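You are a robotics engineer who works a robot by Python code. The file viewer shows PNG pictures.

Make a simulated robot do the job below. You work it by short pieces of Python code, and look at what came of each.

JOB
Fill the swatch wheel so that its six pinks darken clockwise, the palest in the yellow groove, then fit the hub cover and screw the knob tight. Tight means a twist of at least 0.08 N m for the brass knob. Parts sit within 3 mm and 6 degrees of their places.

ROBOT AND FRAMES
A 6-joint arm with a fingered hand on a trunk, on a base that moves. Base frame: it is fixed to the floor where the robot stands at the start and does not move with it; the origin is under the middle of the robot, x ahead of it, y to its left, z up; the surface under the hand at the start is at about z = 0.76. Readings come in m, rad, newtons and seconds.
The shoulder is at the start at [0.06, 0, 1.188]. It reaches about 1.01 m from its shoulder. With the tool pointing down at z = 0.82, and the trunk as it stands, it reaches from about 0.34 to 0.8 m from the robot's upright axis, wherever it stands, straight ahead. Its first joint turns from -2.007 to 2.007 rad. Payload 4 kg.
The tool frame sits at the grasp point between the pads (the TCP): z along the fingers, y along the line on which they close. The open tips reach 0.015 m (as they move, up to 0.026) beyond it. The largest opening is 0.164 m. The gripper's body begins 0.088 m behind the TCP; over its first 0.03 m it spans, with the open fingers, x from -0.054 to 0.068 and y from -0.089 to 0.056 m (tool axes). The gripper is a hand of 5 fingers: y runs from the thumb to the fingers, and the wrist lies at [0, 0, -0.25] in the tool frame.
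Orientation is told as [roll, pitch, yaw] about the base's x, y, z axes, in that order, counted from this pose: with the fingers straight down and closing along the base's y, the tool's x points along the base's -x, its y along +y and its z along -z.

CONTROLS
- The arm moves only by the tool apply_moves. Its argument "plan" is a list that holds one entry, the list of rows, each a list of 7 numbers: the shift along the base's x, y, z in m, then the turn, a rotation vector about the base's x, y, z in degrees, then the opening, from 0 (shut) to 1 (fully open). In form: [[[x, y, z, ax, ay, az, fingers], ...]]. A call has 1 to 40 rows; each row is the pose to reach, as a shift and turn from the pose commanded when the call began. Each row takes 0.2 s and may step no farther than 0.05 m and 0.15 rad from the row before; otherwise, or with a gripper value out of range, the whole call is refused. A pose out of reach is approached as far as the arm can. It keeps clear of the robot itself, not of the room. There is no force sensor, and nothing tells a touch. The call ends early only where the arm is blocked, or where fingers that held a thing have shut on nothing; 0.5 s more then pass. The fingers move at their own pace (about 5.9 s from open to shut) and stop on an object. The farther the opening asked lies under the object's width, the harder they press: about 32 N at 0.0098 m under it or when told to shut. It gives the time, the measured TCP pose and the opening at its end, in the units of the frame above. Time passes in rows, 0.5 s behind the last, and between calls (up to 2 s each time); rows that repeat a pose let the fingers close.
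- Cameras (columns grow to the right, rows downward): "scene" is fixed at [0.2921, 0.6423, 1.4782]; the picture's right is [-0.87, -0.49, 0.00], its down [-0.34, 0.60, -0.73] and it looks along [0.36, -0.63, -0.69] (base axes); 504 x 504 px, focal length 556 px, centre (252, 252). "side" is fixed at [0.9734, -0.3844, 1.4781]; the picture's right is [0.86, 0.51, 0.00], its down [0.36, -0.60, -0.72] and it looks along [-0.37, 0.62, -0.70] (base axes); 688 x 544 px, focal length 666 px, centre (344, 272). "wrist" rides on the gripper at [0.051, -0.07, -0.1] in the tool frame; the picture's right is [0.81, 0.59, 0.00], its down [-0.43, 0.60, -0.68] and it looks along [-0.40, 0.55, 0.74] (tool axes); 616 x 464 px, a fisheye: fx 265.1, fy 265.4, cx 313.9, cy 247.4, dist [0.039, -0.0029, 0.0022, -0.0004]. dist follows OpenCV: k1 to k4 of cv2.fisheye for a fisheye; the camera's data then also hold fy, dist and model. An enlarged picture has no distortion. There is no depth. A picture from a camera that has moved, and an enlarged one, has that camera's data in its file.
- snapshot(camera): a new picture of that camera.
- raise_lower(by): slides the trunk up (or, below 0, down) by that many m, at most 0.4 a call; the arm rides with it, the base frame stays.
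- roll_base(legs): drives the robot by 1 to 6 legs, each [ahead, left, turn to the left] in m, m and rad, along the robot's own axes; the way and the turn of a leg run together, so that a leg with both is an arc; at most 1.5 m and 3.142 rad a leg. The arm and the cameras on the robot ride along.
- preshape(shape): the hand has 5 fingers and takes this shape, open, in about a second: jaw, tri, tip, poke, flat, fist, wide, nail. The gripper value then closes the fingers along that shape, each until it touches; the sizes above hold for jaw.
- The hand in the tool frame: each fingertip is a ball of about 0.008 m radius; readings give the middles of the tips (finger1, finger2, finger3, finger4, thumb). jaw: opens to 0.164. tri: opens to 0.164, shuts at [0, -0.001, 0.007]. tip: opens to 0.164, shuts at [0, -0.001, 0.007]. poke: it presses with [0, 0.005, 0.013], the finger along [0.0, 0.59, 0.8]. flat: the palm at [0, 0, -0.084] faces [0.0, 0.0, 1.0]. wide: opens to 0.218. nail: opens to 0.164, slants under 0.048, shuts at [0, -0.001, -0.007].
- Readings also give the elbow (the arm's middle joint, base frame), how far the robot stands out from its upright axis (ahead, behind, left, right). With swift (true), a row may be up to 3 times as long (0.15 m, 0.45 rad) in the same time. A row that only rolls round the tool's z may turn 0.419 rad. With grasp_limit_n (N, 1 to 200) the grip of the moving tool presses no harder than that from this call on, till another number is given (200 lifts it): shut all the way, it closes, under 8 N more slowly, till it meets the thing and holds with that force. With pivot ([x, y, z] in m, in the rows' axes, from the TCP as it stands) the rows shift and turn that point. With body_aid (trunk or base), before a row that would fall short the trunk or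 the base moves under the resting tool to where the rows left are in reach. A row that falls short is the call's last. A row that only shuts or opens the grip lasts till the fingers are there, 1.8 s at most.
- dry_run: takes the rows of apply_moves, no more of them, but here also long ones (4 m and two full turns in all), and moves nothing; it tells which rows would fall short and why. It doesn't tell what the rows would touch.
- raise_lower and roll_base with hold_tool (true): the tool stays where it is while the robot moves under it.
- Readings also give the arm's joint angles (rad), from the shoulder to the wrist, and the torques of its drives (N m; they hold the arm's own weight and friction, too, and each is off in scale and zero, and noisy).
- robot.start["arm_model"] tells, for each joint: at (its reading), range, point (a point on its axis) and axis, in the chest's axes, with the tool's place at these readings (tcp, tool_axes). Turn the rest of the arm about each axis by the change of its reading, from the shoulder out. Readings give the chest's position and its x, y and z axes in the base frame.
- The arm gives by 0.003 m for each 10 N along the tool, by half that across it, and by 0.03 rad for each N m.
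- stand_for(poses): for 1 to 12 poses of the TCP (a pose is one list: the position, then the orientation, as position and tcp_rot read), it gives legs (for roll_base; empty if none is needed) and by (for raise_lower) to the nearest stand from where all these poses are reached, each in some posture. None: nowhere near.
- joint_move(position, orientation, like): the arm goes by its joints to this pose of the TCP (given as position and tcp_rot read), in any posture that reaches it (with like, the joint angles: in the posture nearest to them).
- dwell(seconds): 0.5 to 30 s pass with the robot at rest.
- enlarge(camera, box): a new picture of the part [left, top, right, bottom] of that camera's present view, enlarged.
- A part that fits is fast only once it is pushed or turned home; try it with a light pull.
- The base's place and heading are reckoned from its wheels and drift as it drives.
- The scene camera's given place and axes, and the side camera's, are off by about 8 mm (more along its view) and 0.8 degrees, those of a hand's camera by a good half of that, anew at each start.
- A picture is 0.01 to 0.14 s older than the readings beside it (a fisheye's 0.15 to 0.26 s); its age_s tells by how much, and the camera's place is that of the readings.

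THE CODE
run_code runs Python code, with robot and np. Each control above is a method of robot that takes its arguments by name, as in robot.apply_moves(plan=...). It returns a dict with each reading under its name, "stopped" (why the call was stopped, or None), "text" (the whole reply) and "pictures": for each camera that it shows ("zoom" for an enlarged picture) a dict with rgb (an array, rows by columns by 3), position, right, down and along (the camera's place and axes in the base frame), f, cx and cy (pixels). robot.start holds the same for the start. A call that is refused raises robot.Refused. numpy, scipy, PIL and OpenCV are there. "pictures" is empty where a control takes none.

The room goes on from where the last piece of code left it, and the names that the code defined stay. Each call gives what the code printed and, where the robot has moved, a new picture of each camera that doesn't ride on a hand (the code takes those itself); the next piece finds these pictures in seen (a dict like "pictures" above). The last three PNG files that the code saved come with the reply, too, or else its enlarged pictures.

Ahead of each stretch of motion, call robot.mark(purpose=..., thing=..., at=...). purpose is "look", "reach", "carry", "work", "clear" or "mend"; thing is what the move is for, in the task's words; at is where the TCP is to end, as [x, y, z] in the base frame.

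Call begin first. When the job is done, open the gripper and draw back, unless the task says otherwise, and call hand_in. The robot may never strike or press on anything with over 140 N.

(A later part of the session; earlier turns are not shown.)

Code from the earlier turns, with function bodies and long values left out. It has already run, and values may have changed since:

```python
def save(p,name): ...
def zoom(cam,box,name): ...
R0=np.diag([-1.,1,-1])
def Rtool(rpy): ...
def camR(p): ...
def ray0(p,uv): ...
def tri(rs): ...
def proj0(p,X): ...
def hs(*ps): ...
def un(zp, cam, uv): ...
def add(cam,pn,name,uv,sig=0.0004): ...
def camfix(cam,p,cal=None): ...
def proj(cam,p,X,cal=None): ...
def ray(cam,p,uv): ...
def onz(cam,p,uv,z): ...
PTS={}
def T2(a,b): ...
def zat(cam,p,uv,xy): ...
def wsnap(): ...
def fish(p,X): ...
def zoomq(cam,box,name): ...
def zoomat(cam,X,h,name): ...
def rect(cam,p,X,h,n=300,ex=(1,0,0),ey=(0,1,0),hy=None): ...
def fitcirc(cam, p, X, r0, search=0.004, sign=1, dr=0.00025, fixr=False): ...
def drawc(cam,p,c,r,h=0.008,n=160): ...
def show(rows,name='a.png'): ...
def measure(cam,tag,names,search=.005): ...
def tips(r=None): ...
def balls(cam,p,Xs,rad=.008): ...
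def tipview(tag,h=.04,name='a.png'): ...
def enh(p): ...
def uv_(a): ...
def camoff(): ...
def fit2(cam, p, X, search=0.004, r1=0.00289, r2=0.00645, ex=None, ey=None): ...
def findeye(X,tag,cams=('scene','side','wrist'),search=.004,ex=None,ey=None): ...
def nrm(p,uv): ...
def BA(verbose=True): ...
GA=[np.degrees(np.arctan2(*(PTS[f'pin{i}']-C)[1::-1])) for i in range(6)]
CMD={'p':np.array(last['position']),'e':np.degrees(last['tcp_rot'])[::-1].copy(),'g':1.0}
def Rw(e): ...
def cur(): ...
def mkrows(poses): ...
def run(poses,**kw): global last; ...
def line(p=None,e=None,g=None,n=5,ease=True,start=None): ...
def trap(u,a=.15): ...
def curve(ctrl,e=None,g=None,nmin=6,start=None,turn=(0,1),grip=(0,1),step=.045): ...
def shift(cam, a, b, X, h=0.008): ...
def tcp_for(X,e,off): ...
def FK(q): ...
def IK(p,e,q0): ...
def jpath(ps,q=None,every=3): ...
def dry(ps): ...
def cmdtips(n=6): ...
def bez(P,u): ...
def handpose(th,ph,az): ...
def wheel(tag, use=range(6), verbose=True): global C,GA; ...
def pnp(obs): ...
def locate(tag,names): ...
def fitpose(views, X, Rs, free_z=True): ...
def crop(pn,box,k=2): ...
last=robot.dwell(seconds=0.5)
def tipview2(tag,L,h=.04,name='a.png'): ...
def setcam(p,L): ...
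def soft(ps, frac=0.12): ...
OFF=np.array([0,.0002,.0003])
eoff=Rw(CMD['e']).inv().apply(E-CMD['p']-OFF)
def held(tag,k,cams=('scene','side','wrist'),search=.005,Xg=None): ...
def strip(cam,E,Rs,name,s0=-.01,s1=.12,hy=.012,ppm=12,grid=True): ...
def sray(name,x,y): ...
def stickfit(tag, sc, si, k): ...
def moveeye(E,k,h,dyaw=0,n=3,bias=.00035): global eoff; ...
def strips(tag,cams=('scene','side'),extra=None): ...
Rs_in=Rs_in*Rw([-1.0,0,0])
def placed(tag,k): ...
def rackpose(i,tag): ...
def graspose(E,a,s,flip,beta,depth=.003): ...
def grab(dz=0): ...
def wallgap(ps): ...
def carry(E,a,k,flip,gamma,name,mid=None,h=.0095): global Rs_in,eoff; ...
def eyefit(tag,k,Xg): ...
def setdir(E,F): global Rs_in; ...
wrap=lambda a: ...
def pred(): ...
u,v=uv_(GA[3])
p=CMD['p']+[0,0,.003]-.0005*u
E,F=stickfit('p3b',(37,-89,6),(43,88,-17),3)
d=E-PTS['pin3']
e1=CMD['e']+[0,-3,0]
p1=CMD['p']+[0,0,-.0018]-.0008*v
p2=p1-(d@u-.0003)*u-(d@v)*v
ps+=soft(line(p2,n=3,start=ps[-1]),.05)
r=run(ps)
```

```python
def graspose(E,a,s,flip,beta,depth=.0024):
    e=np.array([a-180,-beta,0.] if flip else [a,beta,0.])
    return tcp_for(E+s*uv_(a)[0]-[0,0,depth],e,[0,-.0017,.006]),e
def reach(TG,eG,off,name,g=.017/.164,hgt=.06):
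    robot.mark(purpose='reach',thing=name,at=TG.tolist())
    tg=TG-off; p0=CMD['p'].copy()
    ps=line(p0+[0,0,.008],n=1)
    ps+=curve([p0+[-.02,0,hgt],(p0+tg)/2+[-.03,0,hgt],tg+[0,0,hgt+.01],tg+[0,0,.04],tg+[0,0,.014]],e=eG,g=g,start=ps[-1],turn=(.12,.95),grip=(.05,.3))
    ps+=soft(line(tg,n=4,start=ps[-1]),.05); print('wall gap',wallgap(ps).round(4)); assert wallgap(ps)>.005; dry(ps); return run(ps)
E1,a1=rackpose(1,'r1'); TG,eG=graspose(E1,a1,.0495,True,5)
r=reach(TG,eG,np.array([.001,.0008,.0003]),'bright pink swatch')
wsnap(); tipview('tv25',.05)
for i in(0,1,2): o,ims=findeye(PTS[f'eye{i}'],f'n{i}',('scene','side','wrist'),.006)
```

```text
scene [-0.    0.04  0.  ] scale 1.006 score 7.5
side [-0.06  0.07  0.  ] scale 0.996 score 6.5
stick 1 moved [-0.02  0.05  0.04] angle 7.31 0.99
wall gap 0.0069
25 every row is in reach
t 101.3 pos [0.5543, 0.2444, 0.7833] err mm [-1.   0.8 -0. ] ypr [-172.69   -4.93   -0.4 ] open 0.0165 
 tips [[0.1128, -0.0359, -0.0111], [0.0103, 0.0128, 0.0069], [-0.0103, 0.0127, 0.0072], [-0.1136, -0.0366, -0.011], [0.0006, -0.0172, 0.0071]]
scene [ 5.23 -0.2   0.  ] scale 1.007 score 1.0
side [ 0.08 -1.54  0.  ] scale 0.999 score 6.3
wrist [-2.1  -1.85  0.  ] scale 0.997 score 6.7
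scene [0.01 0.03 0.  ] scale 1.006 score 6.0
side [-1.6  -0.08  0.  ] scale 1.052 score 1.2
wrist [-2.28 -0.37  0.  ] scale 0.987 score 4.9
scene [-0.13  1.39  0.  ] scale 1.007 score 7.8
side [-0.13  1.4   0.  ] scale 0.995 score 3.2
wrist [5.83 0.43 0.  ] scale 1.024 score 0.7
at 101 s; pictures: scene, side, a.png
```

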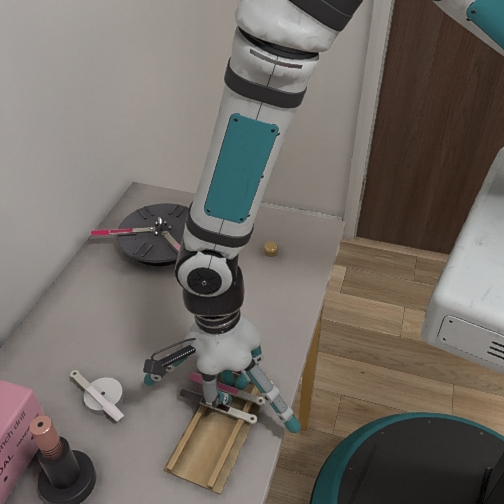

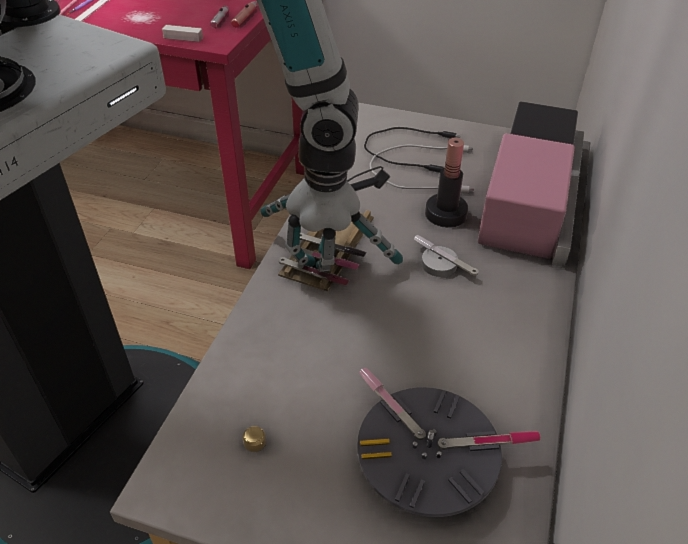

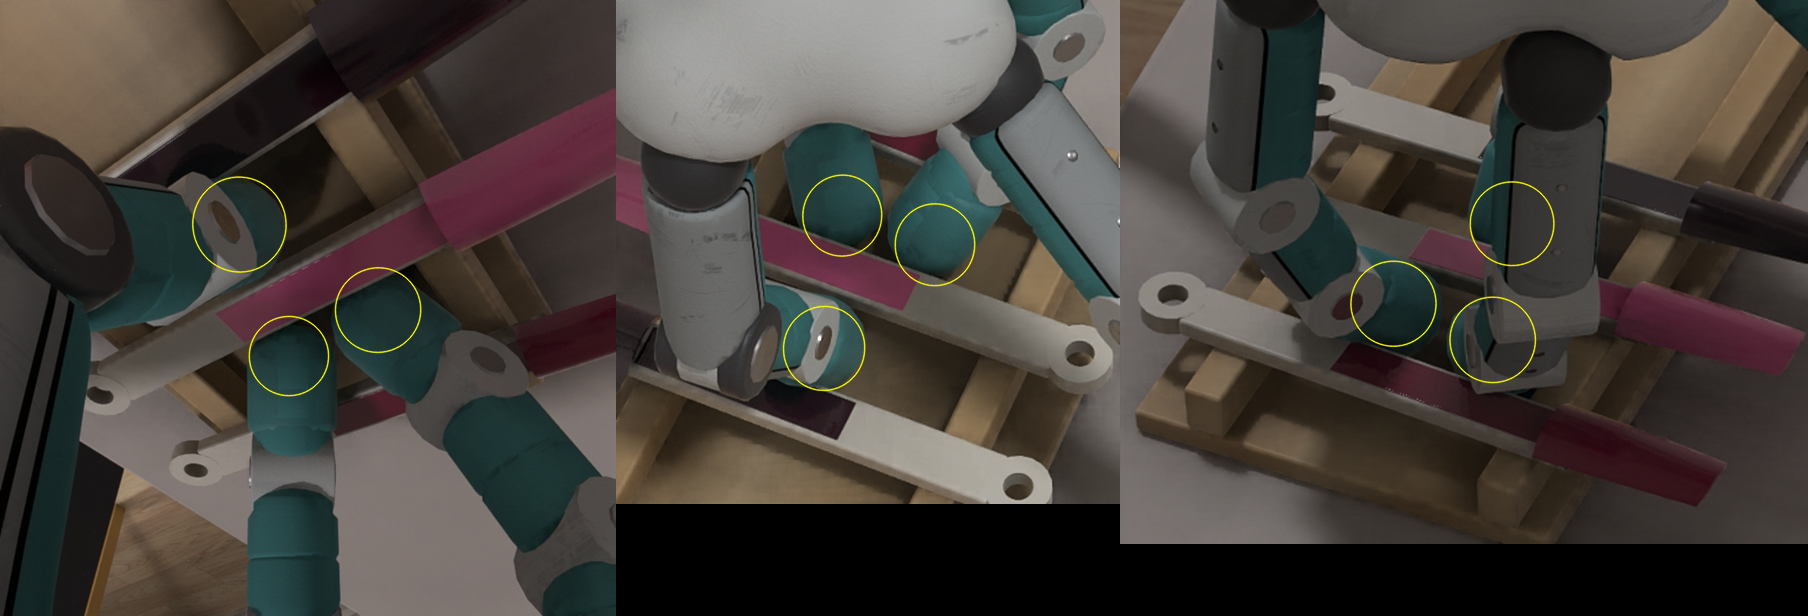

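```python
ob=[]
for i,cam in((0,'side'),(1,'scene')):
    X=fit2(cam,f'n{i}_{cam}',PTS[f'eye{i}'],.003)[0]; ob.append((f'n{i}_wrist',fit2('wrist',f'n{i}_wrist',X,.004)[3],X))
L=pnp(ob); dz=(TG-L[0])[2]; print('to go',((TG-L[0])*1000).round(2)); assert abs(dz)<.002
wheel('wh3',[0,2,4,5])
def carry(E,a,k,flip,gamma,name,comp,h=.0095):
    global eoff,Rs_in
    eoff=Rw(CMD['e']).inv().apply(E-CMD['p']-OFF); Rs_in=Rw(CMD['e']).inv()*Rw([a,0,0])
    y=GA[k]-(180 if flip else 0); y=(y+260)%360-260; eP=np.array([y,gamma if flip else -gamma,0])
    eoff=eoff+Rw(eP).inv().apply(comp)
    tg=PTS[f'pin{k}']+[0,0,h]-Rw(eP).apply(eoff)-OFF
    robot.mark(purpose='carry',thing=name,at=(tg-[0,0,.009]).tolist())
    p0=CMD['p'].copy(); dd=(tg-p0)*[1,1,0]
    ps=line(p0+[0,0,.012],n=2,ease=False)
    ps+=curve([p0+[0,0,.06],p0+.4*dd+[0,0,.065],tg-.12*dd+[0,0,.025],tg+[0,0,.02],tg],e=eP,start=ps[-1],turn=(0.02,.95)); ps=soft(ps)
    return ps
def postgap(ps,stick=True):
    # least distance of fingers and swatch from the post
    segs=[([.112,-.036,-.01],[.04,-.013,-.09],.011),([-.112,-.036,-.01],[-.04,-.013,-.09],.011),([.102,-.033,-.002],[.08,-.026,-.045],.011),([-.102,-.033,-.002],[-.08,-.026,-.045],.011),
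          ([0,-.015,.007],[0,-.045,-.035],.011),([.009,.012,.007],[.027,.037,-.035],.011),([-.009,.012,.007],[-.027,.037,-.035],.011)]
    best=9; al=[cur()]+ps
    for a,b in zip(al,al[1:]):
        for t in(.25,.5,.75,1):
            p=a[0]+(b[0]-a[0])*t; R=Rw(a[1]+(b[1]-a[1])*t); S=[(p+R.apply(R0@np.array(x)),p+R.apply(R0@np.array(y)),r_) for x,y,r_ in segs]
            if stick: E=p+R.apply(eoff); S.append((E,E+(R*Rs_in).apply([.112,0,0]),.007))
            for x,y,r_ in S:
                Q=x+np.linspace(0,1,25)[:,None]*(y-x); d=Q-PTS['post']; d[:,2]=np.maximum(d[:,2],0); best=min(best,np.linalg.norm(d,axis=1).min()-r_-.003)
    return best
def go(ps,stick=True):
    w,g=wallgap(ps),postgap(ps,stick); print('wall gap',round(w,4),'post gap',round(g,4)); assert w>.005 and g>.004; dry(ps); return run(ps)
r=grab(dz*.7 if abs(dz)>.0005 else 0); wsnap(); o,ims=findeye(E1,'g1',('scene',),.003)
r=go(carry(o['scene_c'],a1-.4,2,True,4,'bright pink swatch',[-.0012,-.0021,.0006]))
strips('s11')
```

```text
pnp res 0.3 tcp-cmd mm [ 0.48  0.55 -1.13] ypr [-172.69   -4.93   -0.53]
to go [0.52 0.25 1.43]
wheel moved mm [-0.26  0.12] deg -0.04 n 30 res 4e-05
t 102.7 pos [0.5544, 0.2441, 0.7846] err mm [-0.9  0.5  0.3] ypr [-172.69   -4.93   -0.4 ] open 0.0096 
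 tips [[0.1053, -0.0353, -0.006], [0.0065, 0.0104, 0.0077], [-0.0066, 0.0098, 0.0071], [-0.1066, -0.035, -0.0051], [-0.0002, -0.0139, 0.0068]]
scene [ 0.22 -1.18  0.  ] scale 1.004 score 5.7
wall gap 0.1428 post gap 0.0066
18 every row is in reach
t 106.6 pos [0.8423, 0.0857, 0.8262] err mm [-1.8  1.5 -0.6] ypr [-84.68   3.72  -0.52] open 0.0096 
 tips [[0.1017, -0.0332, -0.0019], [0.0065, 0.0104, 0.0077], [-0.0078, 0.0097, 0.0064], [-0.1018, -0.0321, -0.0018], [-0.0001, -0.0142, 0.0057]]
at 107 s; pictures: scene, side, a.png
```

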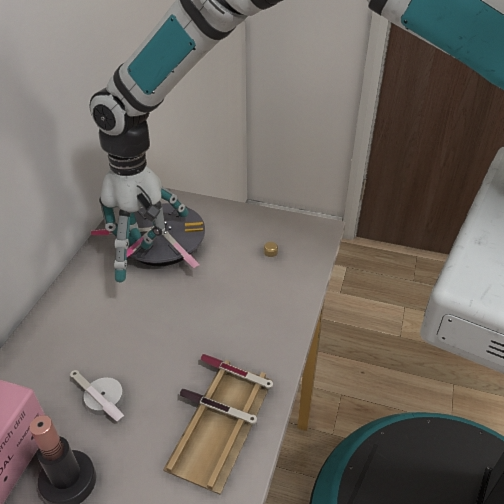

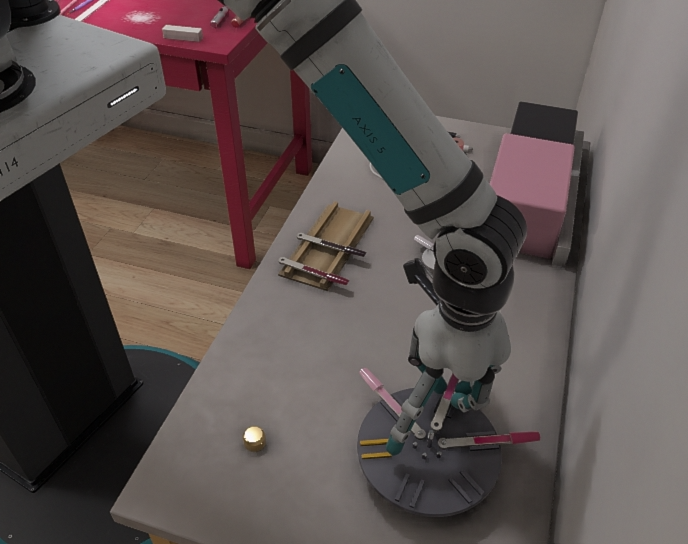

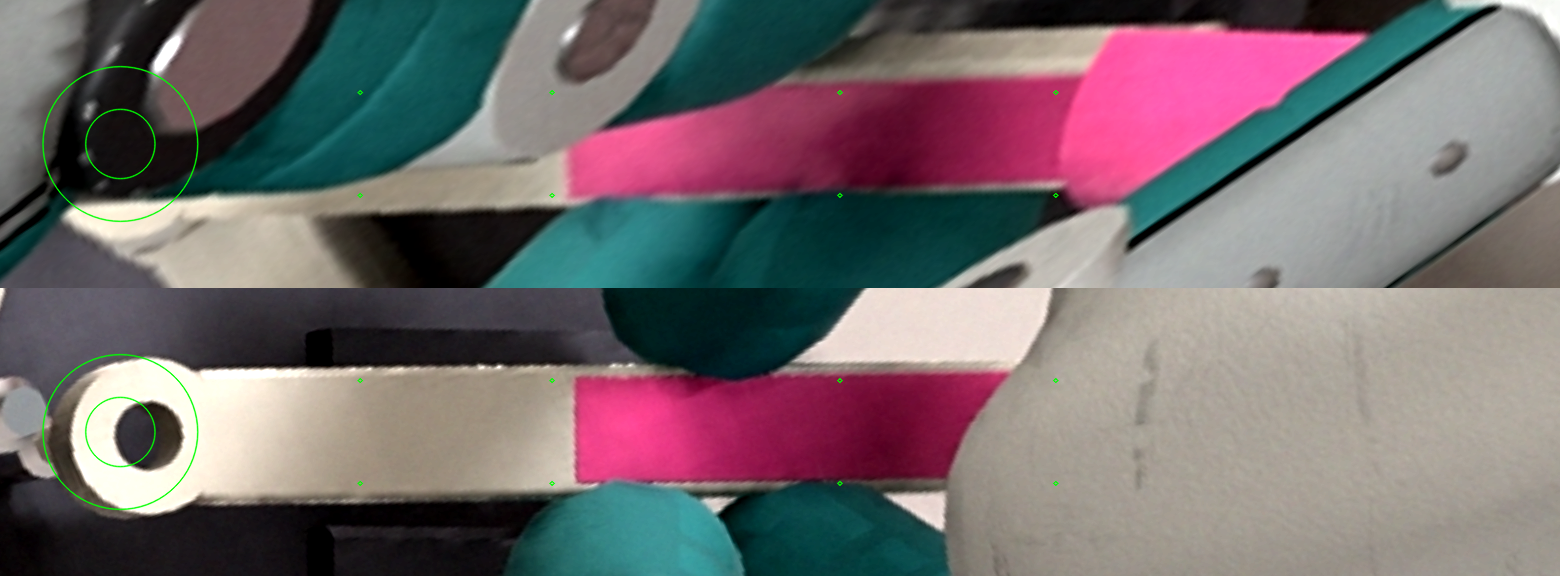

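```python
def stickfit(tag,sc,si,k):
    # sc, si: px offsets (along, sideways) at the eye, then at s=78
    E,e1=tri([sray(f'{tag}_scene',120+sc[0],143.5-sc[1]),sray(f'{tag}_side',120+si[0],143.5-si[1])])
    F,e2=tri([sray(f'{tag}_scene',1056+sc[2],143.5-sc[3]),sray(f'{tag}_side',1056+si[2],143.5-si[3])])
    d=F-E; print('eye-pin',((E-PTS[f'pin{k}'])*1000).round(2),'gaps',round(e1[0]*1000,2),round(e2[0]*1000,2),'yaw err',round(wrap(np.degrees(np.arctan2(d[1],d[0]))-GA[k]),2),'pitch',round(np.degrees(np.arcsin(d[2]/np.linalg.norm(d))),1))
    return E,F
E,F=stickfit('s11',(7,-16,26,15),(29,-4,18,8),2); y=setdir(E,F)
r=run(moveeye(E,2,.0048,wrap(GA[2]-y))); strips('s12')
```

```text
eye-pin [ 0.28  1.8  10.82] gaps 0.02 0.08 yaw err 0.51 pitch 7.9
t 107.7 pos [0.8432, 0.084, 0.8194] err mm [-1.1  2.  -1.4] ypr [-84.68   3.72  -0.52] open 0.0095 
 tips [[0.1017, -0.0332, -0.0019], [0.0065, 0.0104, 0.0077], [-0.0078, 0.0097, 0.0064], [-0.1018, -0.0321, -0.0018], [0.0007, -0.0141, 0.0069]]
at 108 s; pictures: scene, side, a.png
```

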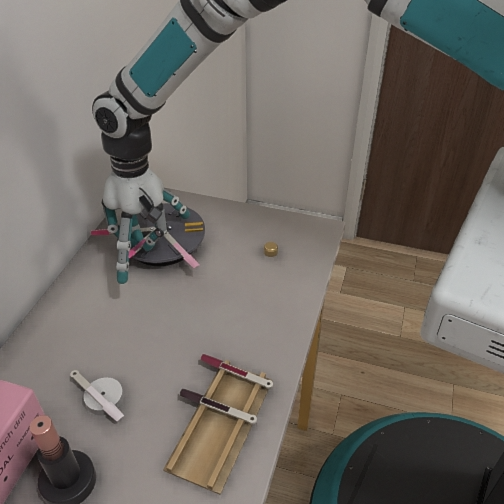

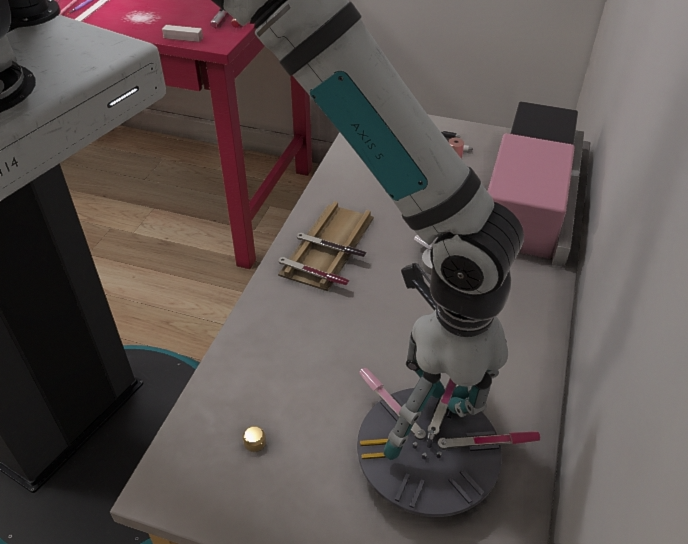

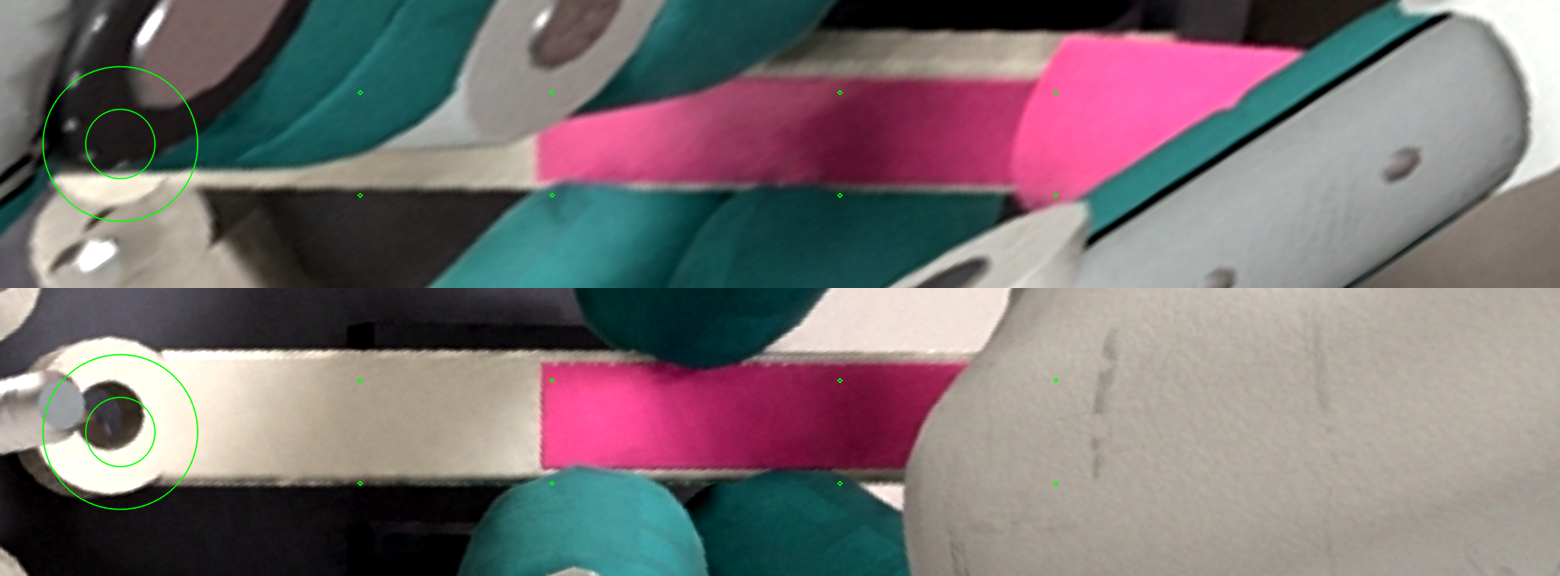

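```python
E,F=stickfit('s12',(-14,18,-14,11),(-10,17,-10,13),2); y=setdir(E,F)
r=run(moveeye(E,2,.0044,0,n=2)); strips('s13')
```

```text
eye-pin [-1.37 -1.45  4.8 ] gaps 0.12 0.01 yaw err -0.32 pitch 8.0
t 108.4 pos [0.845, 0.0839, 0.8199] err mm [-0.7  0.8 -0.5] ypr [-84.68   3.72  -0.52] open 0.0095 
 tips [[0.1017, -0.0332, -0.0019], [0.0065, 0.0104, 0.0077], [-0.0078, 0.0097, 0.0064], [-0.1018, -0.0321, -0.0018], [0.0007, -0.0141, 0.0069]]
at 108 s; pictures: scene, side, a.png
```

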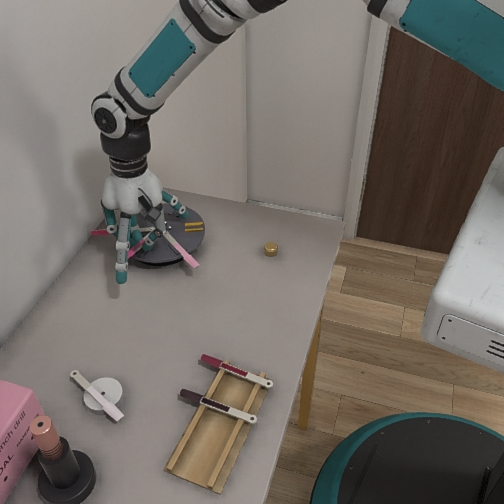

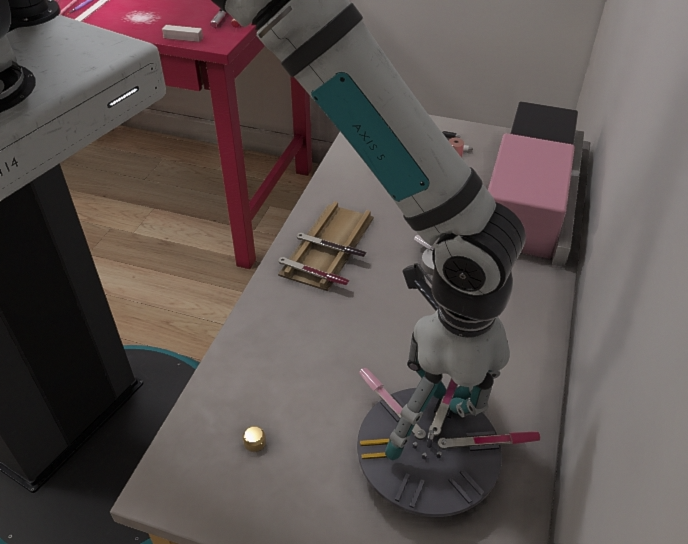

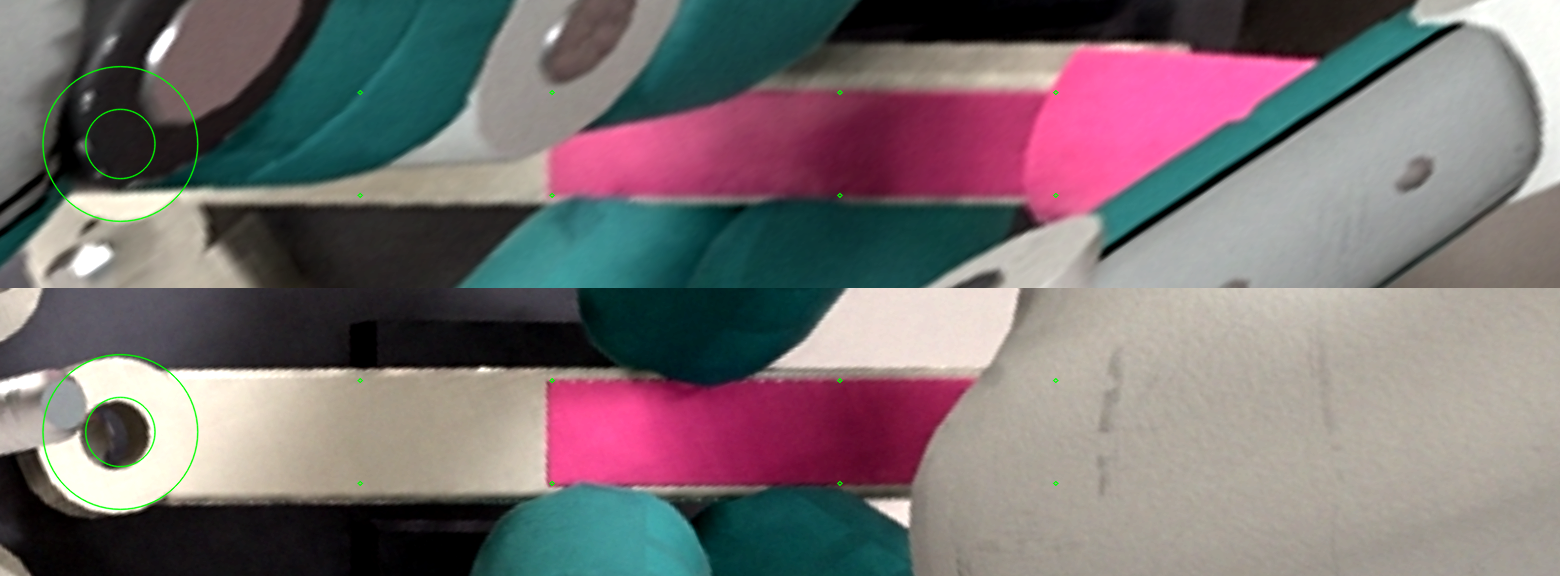

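```python
E,F=stickfit('s13',(-3,1,-3,1),(-5,-2,-5,1),2); y=setdir(E,F)
r=run(moveeye(E,2,.0008)); print(r['joint torques']); strips('s14')
```

```text
eye-pin [ 0.16 -0.7   4.22] gaps 0.07 0.04 yaw err -0.21 pitch 8.0
t 109.3 pos [0.8448, 0.084, 0.8179] err mm [-0.8  0.5  0.9] ypr [-84.68   3.72  -0.52] open 0.0095 
 tips [[0.1017, -0.0332, -0.0019], [0.0069, 0.0084, 0.0073], [-0.0078, 0.0097, 0.0064], [-0.1018, -0.0321, -0.0018], [0.0007, -0.0141, 0.0069]]
[-0.14, -18.05, -0.61, -8.2, 0.05, 0.2, 0.18]
at 109 s; pictures: scene, side, a.png
```

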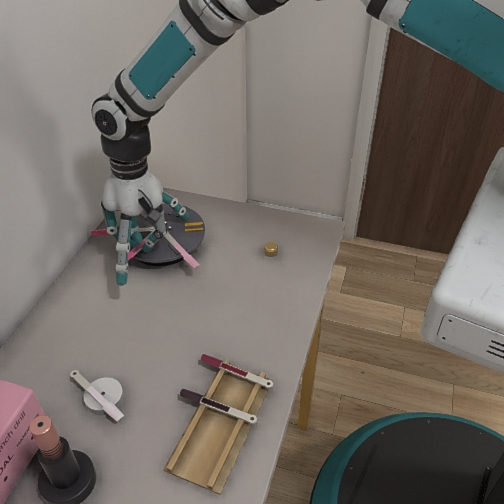

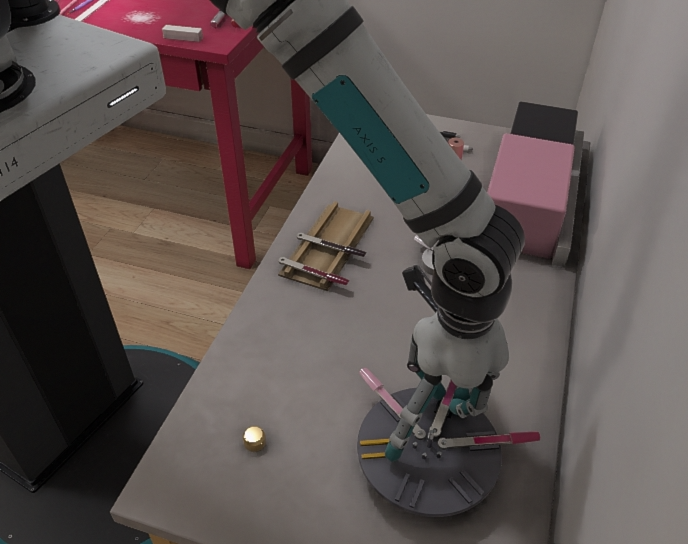

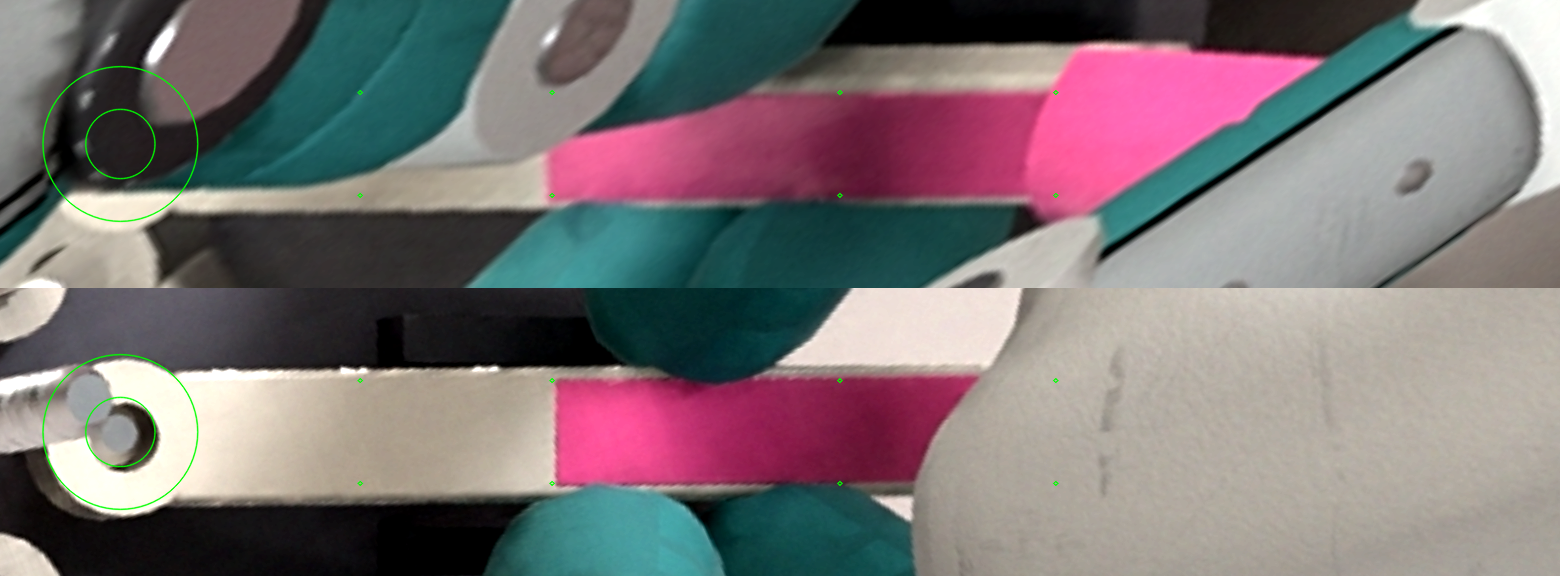

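```python
robot.mark(purpose='clear',thing='bright pink swatch',at=CMD['p'].tolist())
r=run([(CMD['p'],CMD['e'],.018/.164)]); placed('p2',2)
```

```text
t 110.8 pos [0.845, 0.084, 0.8181] err mm [-0.6  0.5  1.1] ypr [-84.68   3.72  -0.52] open 0.0167 
 tips [[0.1106, -0.0362, -0.0104], [0.0108, 0.0145, 0.0073], [-0.0106, 0.013, 0.0059], [-0.1113, -0.0355, -0.0086], [0.0001, -0.0174, 0.0068]]
at 111 s; pictures: scene, side, a.png
```

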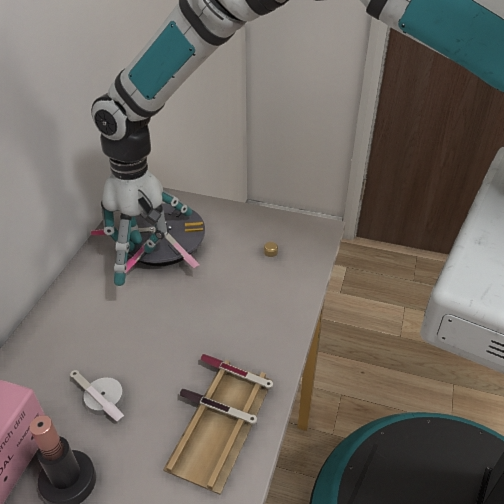

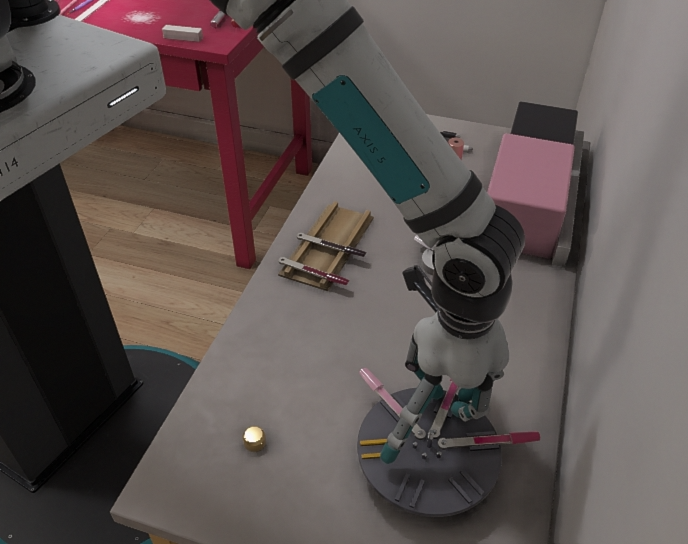

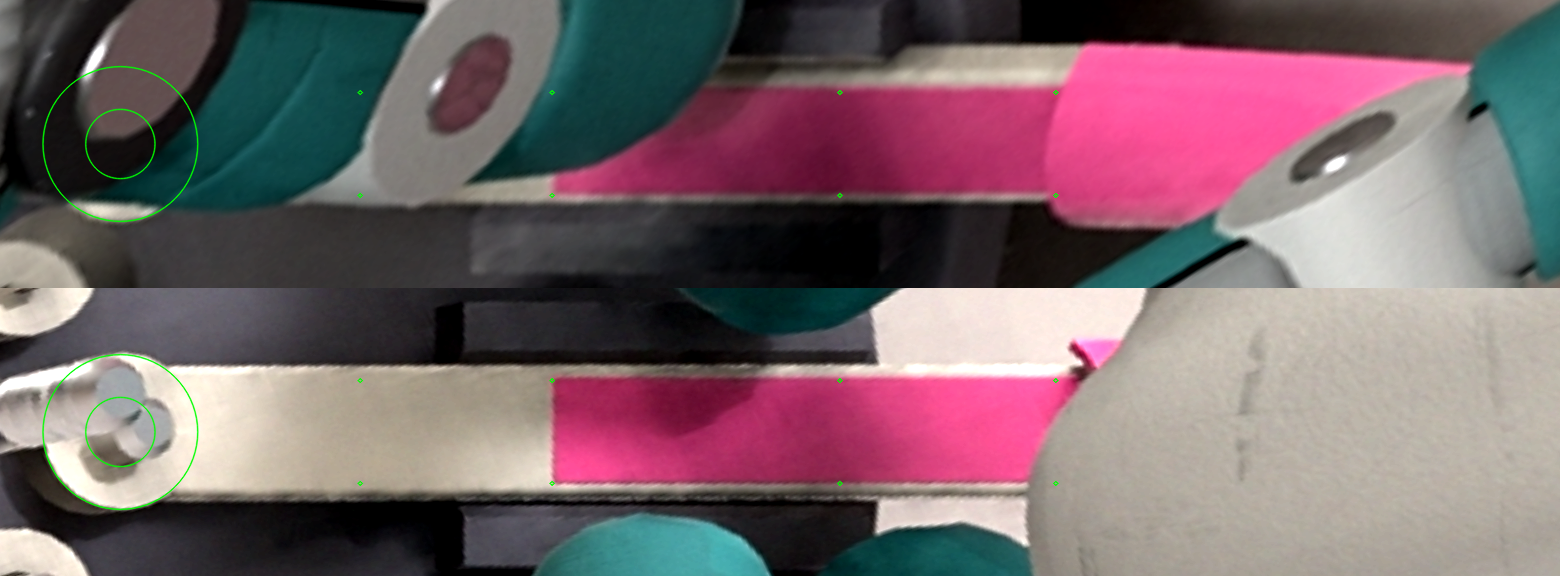

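```python
def reach(TG,eG,off,name,g=.018/.164,hgt=.06):
    tg=TG-off; p0=CMD['p'].copy()
    ps=line(p0+[0,0,.008],n=1)
    ps+=curve([p0+[-.02,0,hgt],(p0+tg)/2+[-.03,0,hgt],tg+[0,0,hgt+.01],tg+[0,0,.04],tg+[0,0,.014]],e=eG,g=g,start=ps[-1],turn=(.12,.95),grip=(.05,.3))
    ps+=soft(line(tg,n=3,start=ps[-1]),.05)
    robot.mark(purpose='reach',thing=name,at=TG.tolist()); return go(ps,False)
E0,a0=rackpose(0,'r0'); E2,a2=rackpose(2,'r2'); TG,eG=graspose(E0,a0,.0495,False,5)
r=reach(TG,eG,np.array([0,-.0004,-.0004]),'burgundy swatch')
wsnap(); ob=[]
for i,X in((0,E0),(2,E2)):
    o,ims=findeye(X,f'n{i}',('wrist',),.004); ob.append((f'n{i}_wrist',o['wrist_uv'],X))
L=pnp(ob); print('to go',((TG-L[0])*1000).round(2)); tipview2('tv26',L,.05)
```

```text
scene [ 0.14 -1.61  0.  ] scale 1.005 score 7.2
side [ 0.08 -1.54  0.  ] scale 0.999 score 6.5
stick 0 moved [ 0.12 -1.58  0.05] angle 4.28 0.99
scene [-0.14  1.48  0.  ] scale 1.006 score 7.5
side [-0.18  1.5   0.  ] scale 0.997 score 6.4
stick 2 moved [-0.16  1.48  0.02] angle 6.96 1.0
wall gap 0.1572 post gap 0.0239
21 every row is in reach
t 115.2 pos [0.5584, 0.216, 0.7838] err mm [-1.7  1.8 -0.2] ypr [ 4.01  5.33 -0.46] open 0.0178 
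 tips [[0.1134, -0.0361, -0.0107], [0.0099, 0.0136, 0.006], [-0.0106, 0.013, 0.0059], [-0.1132, -0.0359, -0.0109], [0.0001, -0.0174, 0.0068]]
wrist [-2.17  0.19  0.  ] scale 1.005 score 7.1
wrist [-2.32  0.41  0.  ] scale 1.003 score 7.2
pnp res 0.2 tcp-cmd mm [0.03 0.52 0.25] ypr [ 3.92  5.33 -0.47]
to go [-0.03 -0.92 -0.65]
at 115 s; pictures: scene, side, a.png
```

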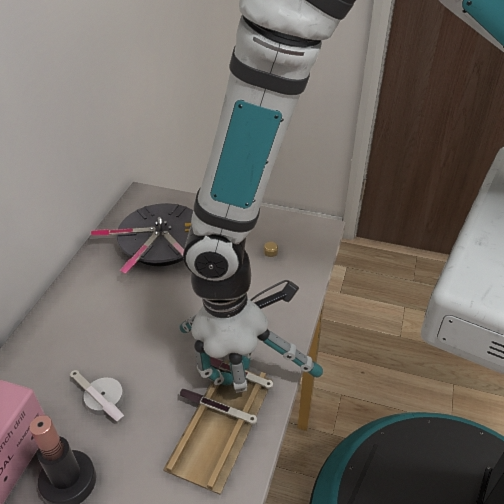

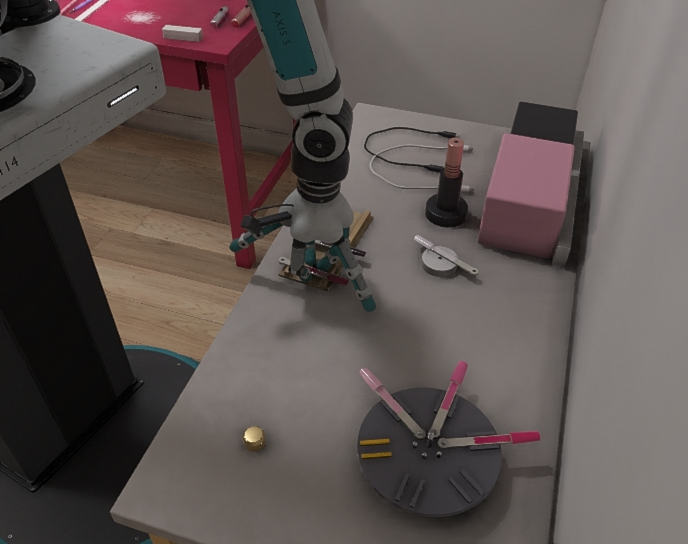

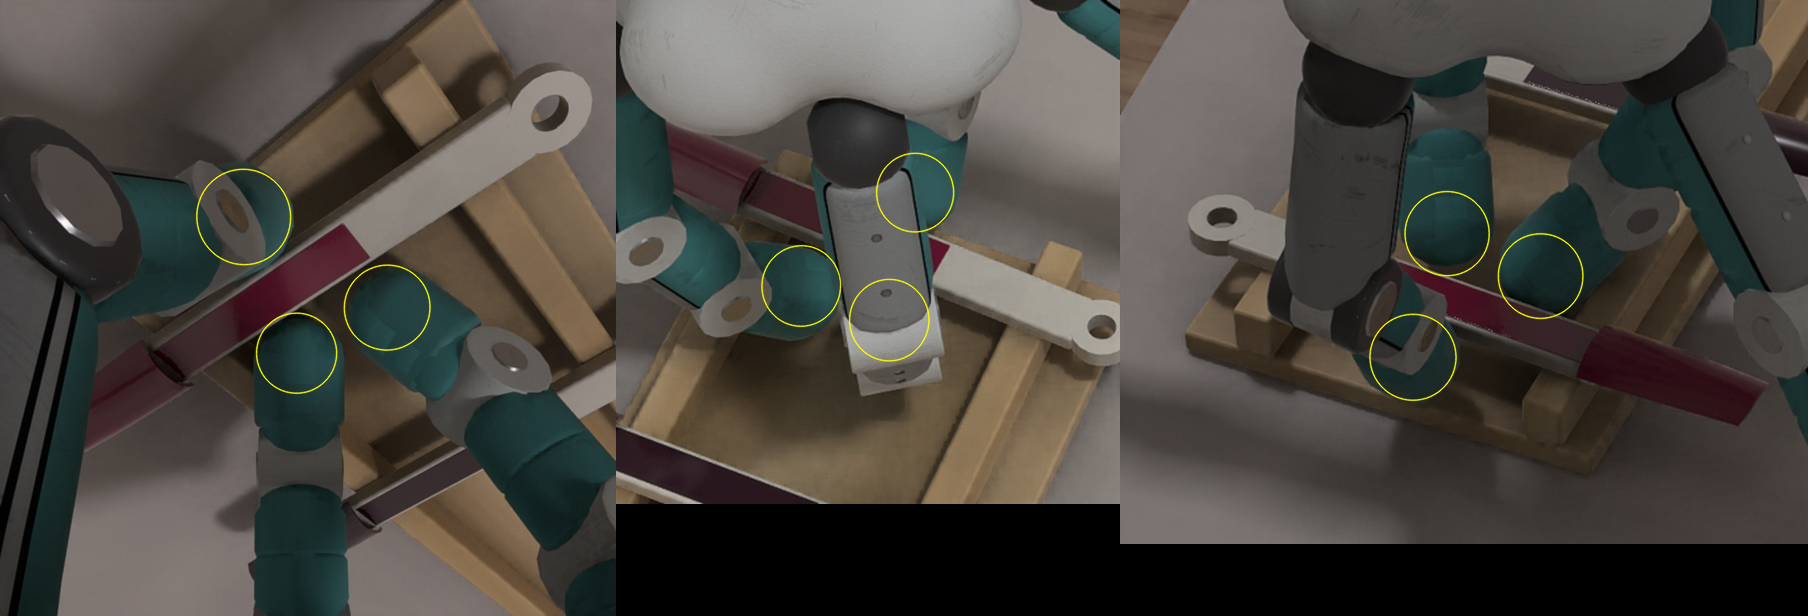

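```python
wheel('wh4',[0,4,5])
def carry(E,a,k,flip,gamma,name,comp,h=.0085,up=0.):
    global eoff,Rs_in
    eoff=Rw(CMD['e']).inv().apply(E-CMD['p']-OFF); Rs_in=Rw(CMD['e']).inv()*Rw([a,0.8,0])
    y=GA[k]-(180 if flip else 0); y=(y+260)%360-260; eP=np.array([y,gamma if flip else -gamma,0])
    eoff=eoff+Rw(eP).inv().apply(comp)
    tg=PTS[f'pin{k}']+[0,0,h]-Rw(eP).apply(eoff)-OFF
    robot.mark(purpose='carry',thing=name,at=(tg-[0,0,.008]).tolist())
    p0=CMD['p'].copy(); dd=(tg-p0)*[1,1,0]
    for up in np.arange(0,.08,.01):
        ps=line(p0+[0,0,.012],n=2,ease=False)
        ps+=curve([p0+[0,0,.06],p0+.4*dd+[0,0,.065+up/2],tg-.12*dd+[0,0,.025+up],tg+[0,0,.02+up/2],tg],e=eP,start=ps[-1],turn=(0.02,.9)); ps=soft(ps)
        if postgap(ps)>.0065: break
    print('up',up); return ps
r=grab(-.0005); wsnap(); o,ims=findeye(E0,'g0',('scene',),.003)
r=go(carry(o['scene_c'],a0,4,False,4.5,'burgundy swatch',[-.0008,-.0012,.0015]))
strips('s15')
```

```text
wheel moved mm [-0.25  0.1 ] deg -0.05 n 23 res 4e-05
t 116.5 pos [0.5581, 0.2153, 0.7841] err mm [-2.   1.1  0.6] ypr [ 4.01  5.33 -0.46] open 0.0094 
 tips [[0.1083, -0.0354, -0.0058], [0.0078, 0.0109, 0.0079], [-0.0079, 0.0106, 0.007], [-0.107, -0.0345, -0.0058], [-0.0005, -0.0125, 0.0071]]
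scene [-0.39  3.94  0.  ] scale 1.0 score 7.0
up 0.07
wall gap 0.03 post gap 0.0048
22 every row is in reach
t 121.1 pos [0.909, -0.0092, 0.8246] err mm [ 1.   0.6 -0.2] ypr [-24.52  -4.3   -0.46] open 0.0087 
 tips [[0.1027, -0.0333, -0.0023], [0.0078, 0.0109, 0.0079], [-0.0072, 0.0099, 0.0068], [-0.1002, -0.033, -0.0019], [-0.0005, -0.0125, 0.0071]]
at 121 s; pictures: scene, side, a.png
```

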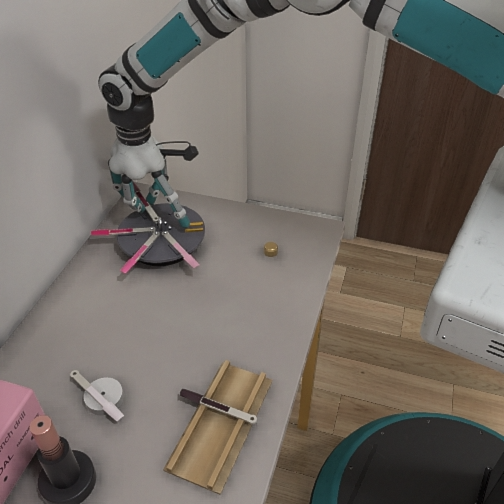

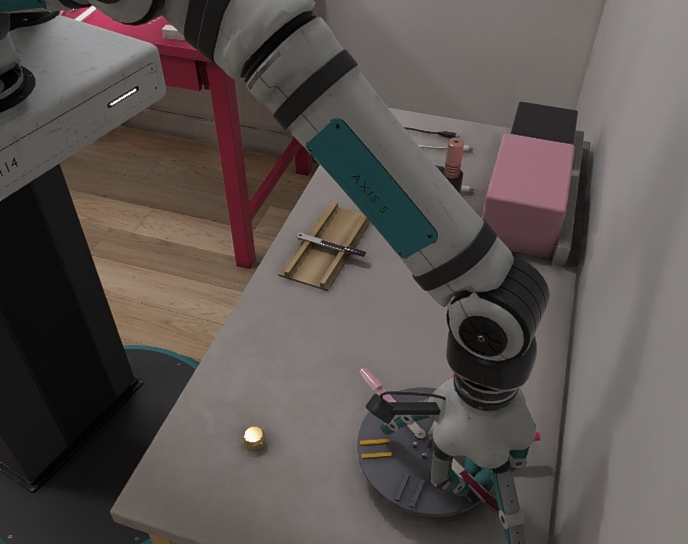

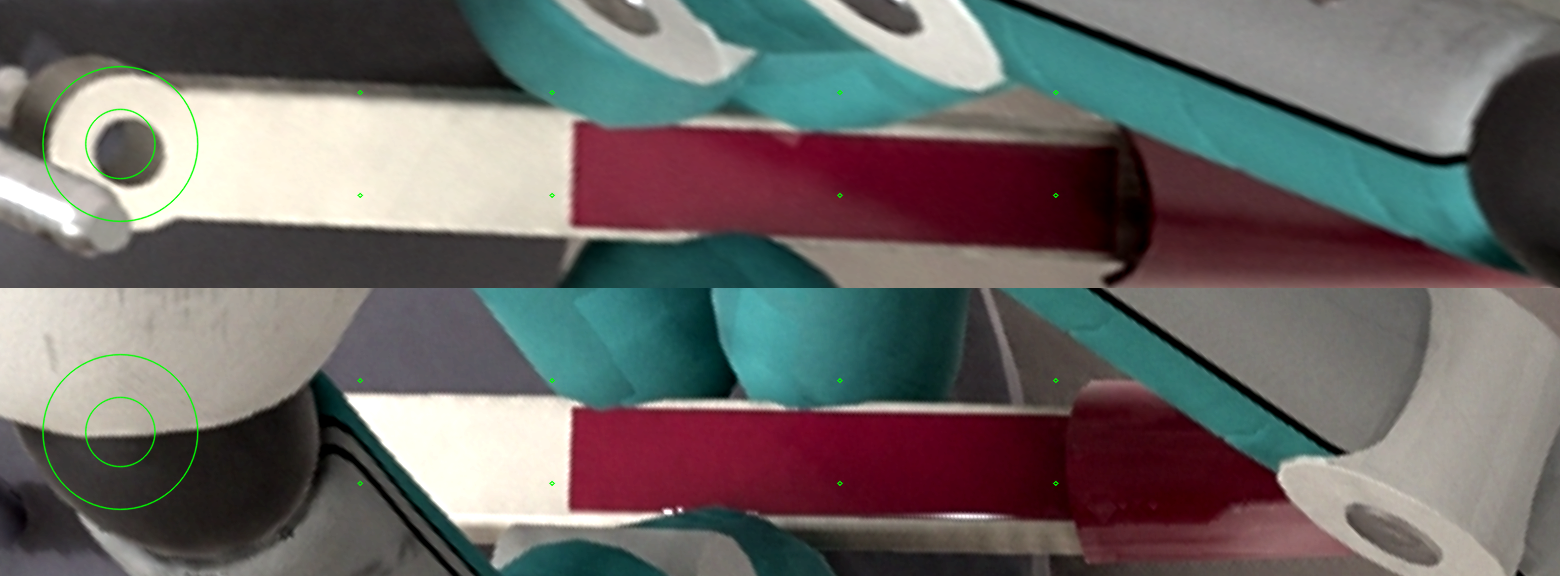

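```python
E,F=stickfit('s15',(8.5,-8.5,36,-54),(21,-20,14,-35),4); y=setdir(E,F)
r=run(moveeye(E,4,.0047,wrap(GA[4]-y))); strips('s16')
```

```text
eye-pin [ 0.84 -1.64  7.9 ] gaps 0.12 0.15 yaw err -1.97 pitch 10.3
t 122.0 pos [0.9063, -0.0072, 0.8217] err mm [-1.2 -0.7  0.1] ypr [-22.8   -4.18  -0.69] open 0.0093 
 tips [[0.1027, -0.0333, -0.0023], [0.0088, 0.0111, 0.0052], [-0.0072, 0.0099, 0.0068], [-0.1002, -0.033, -0.0019], [-0.0005, -0.0125, 0.0071]]
at 122 s; pictures: scene, side, a.png
```

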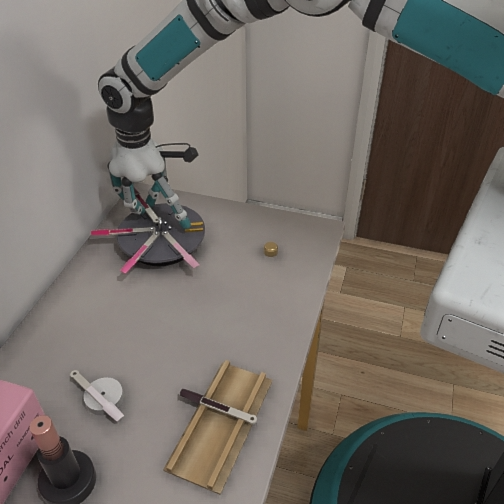

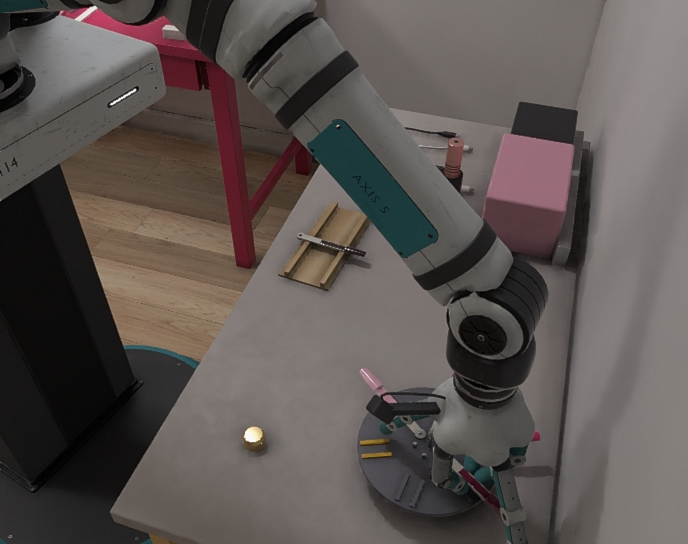

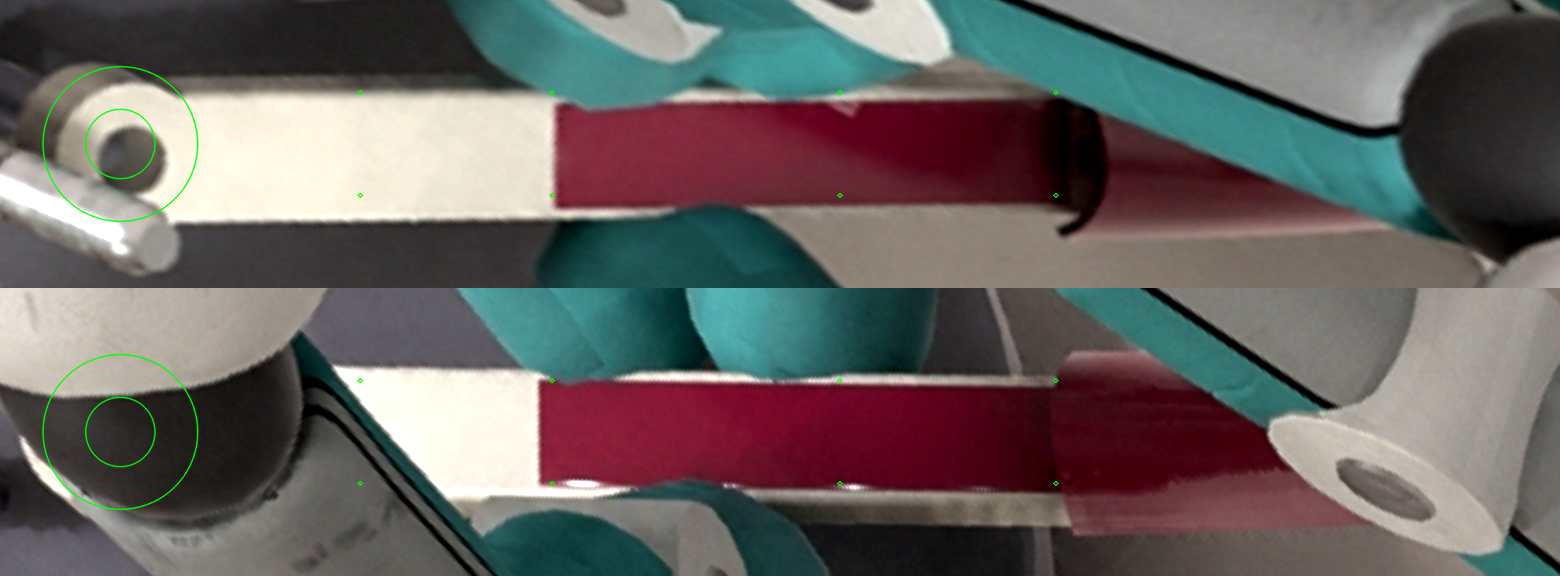

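```python
E,F=stickfit('s16',(12,-16.5,-7,-6),(-15,6,-11,-7),4); y=setdir(E,F)
def insert(E,k,dyaw,h=.0007):
    a=moveeye(E,k,.0042,dyaw,n=2)[-1]; return [a]+soft(line(a[0]+[0,0,h-.0042],n=3,start=a),.05)
r=run(insert(E,4,wrap(GA[4]-y))); print(r['joint torques']); strips('s17')
```

```text
eye-pin [-1.06 -0.12  6.33] gaps 0.17 0.13 yaw err 0.0 pitch 9.2
t 123.1 pos [0.9085, -0.0056, 0.8162] err mm [0.3 0.7 0.3] ypr [-22.8   -4.18  -0.69] open 0.0094 
 tips [[0.1027, -0.0333, -0.0023], [0.0088, 0.0111, 0.0052], [-0.0072, 0.0099, 0.0068], [-0.1002, -0.033, -0.0019], [-0.0005, -0.0125, 0.0071]]
[0.16, -19.39, -0.67, -8.27, -0.01, 0.03, 0.15]
at 123 s; pictures: scene, side, a.png
```

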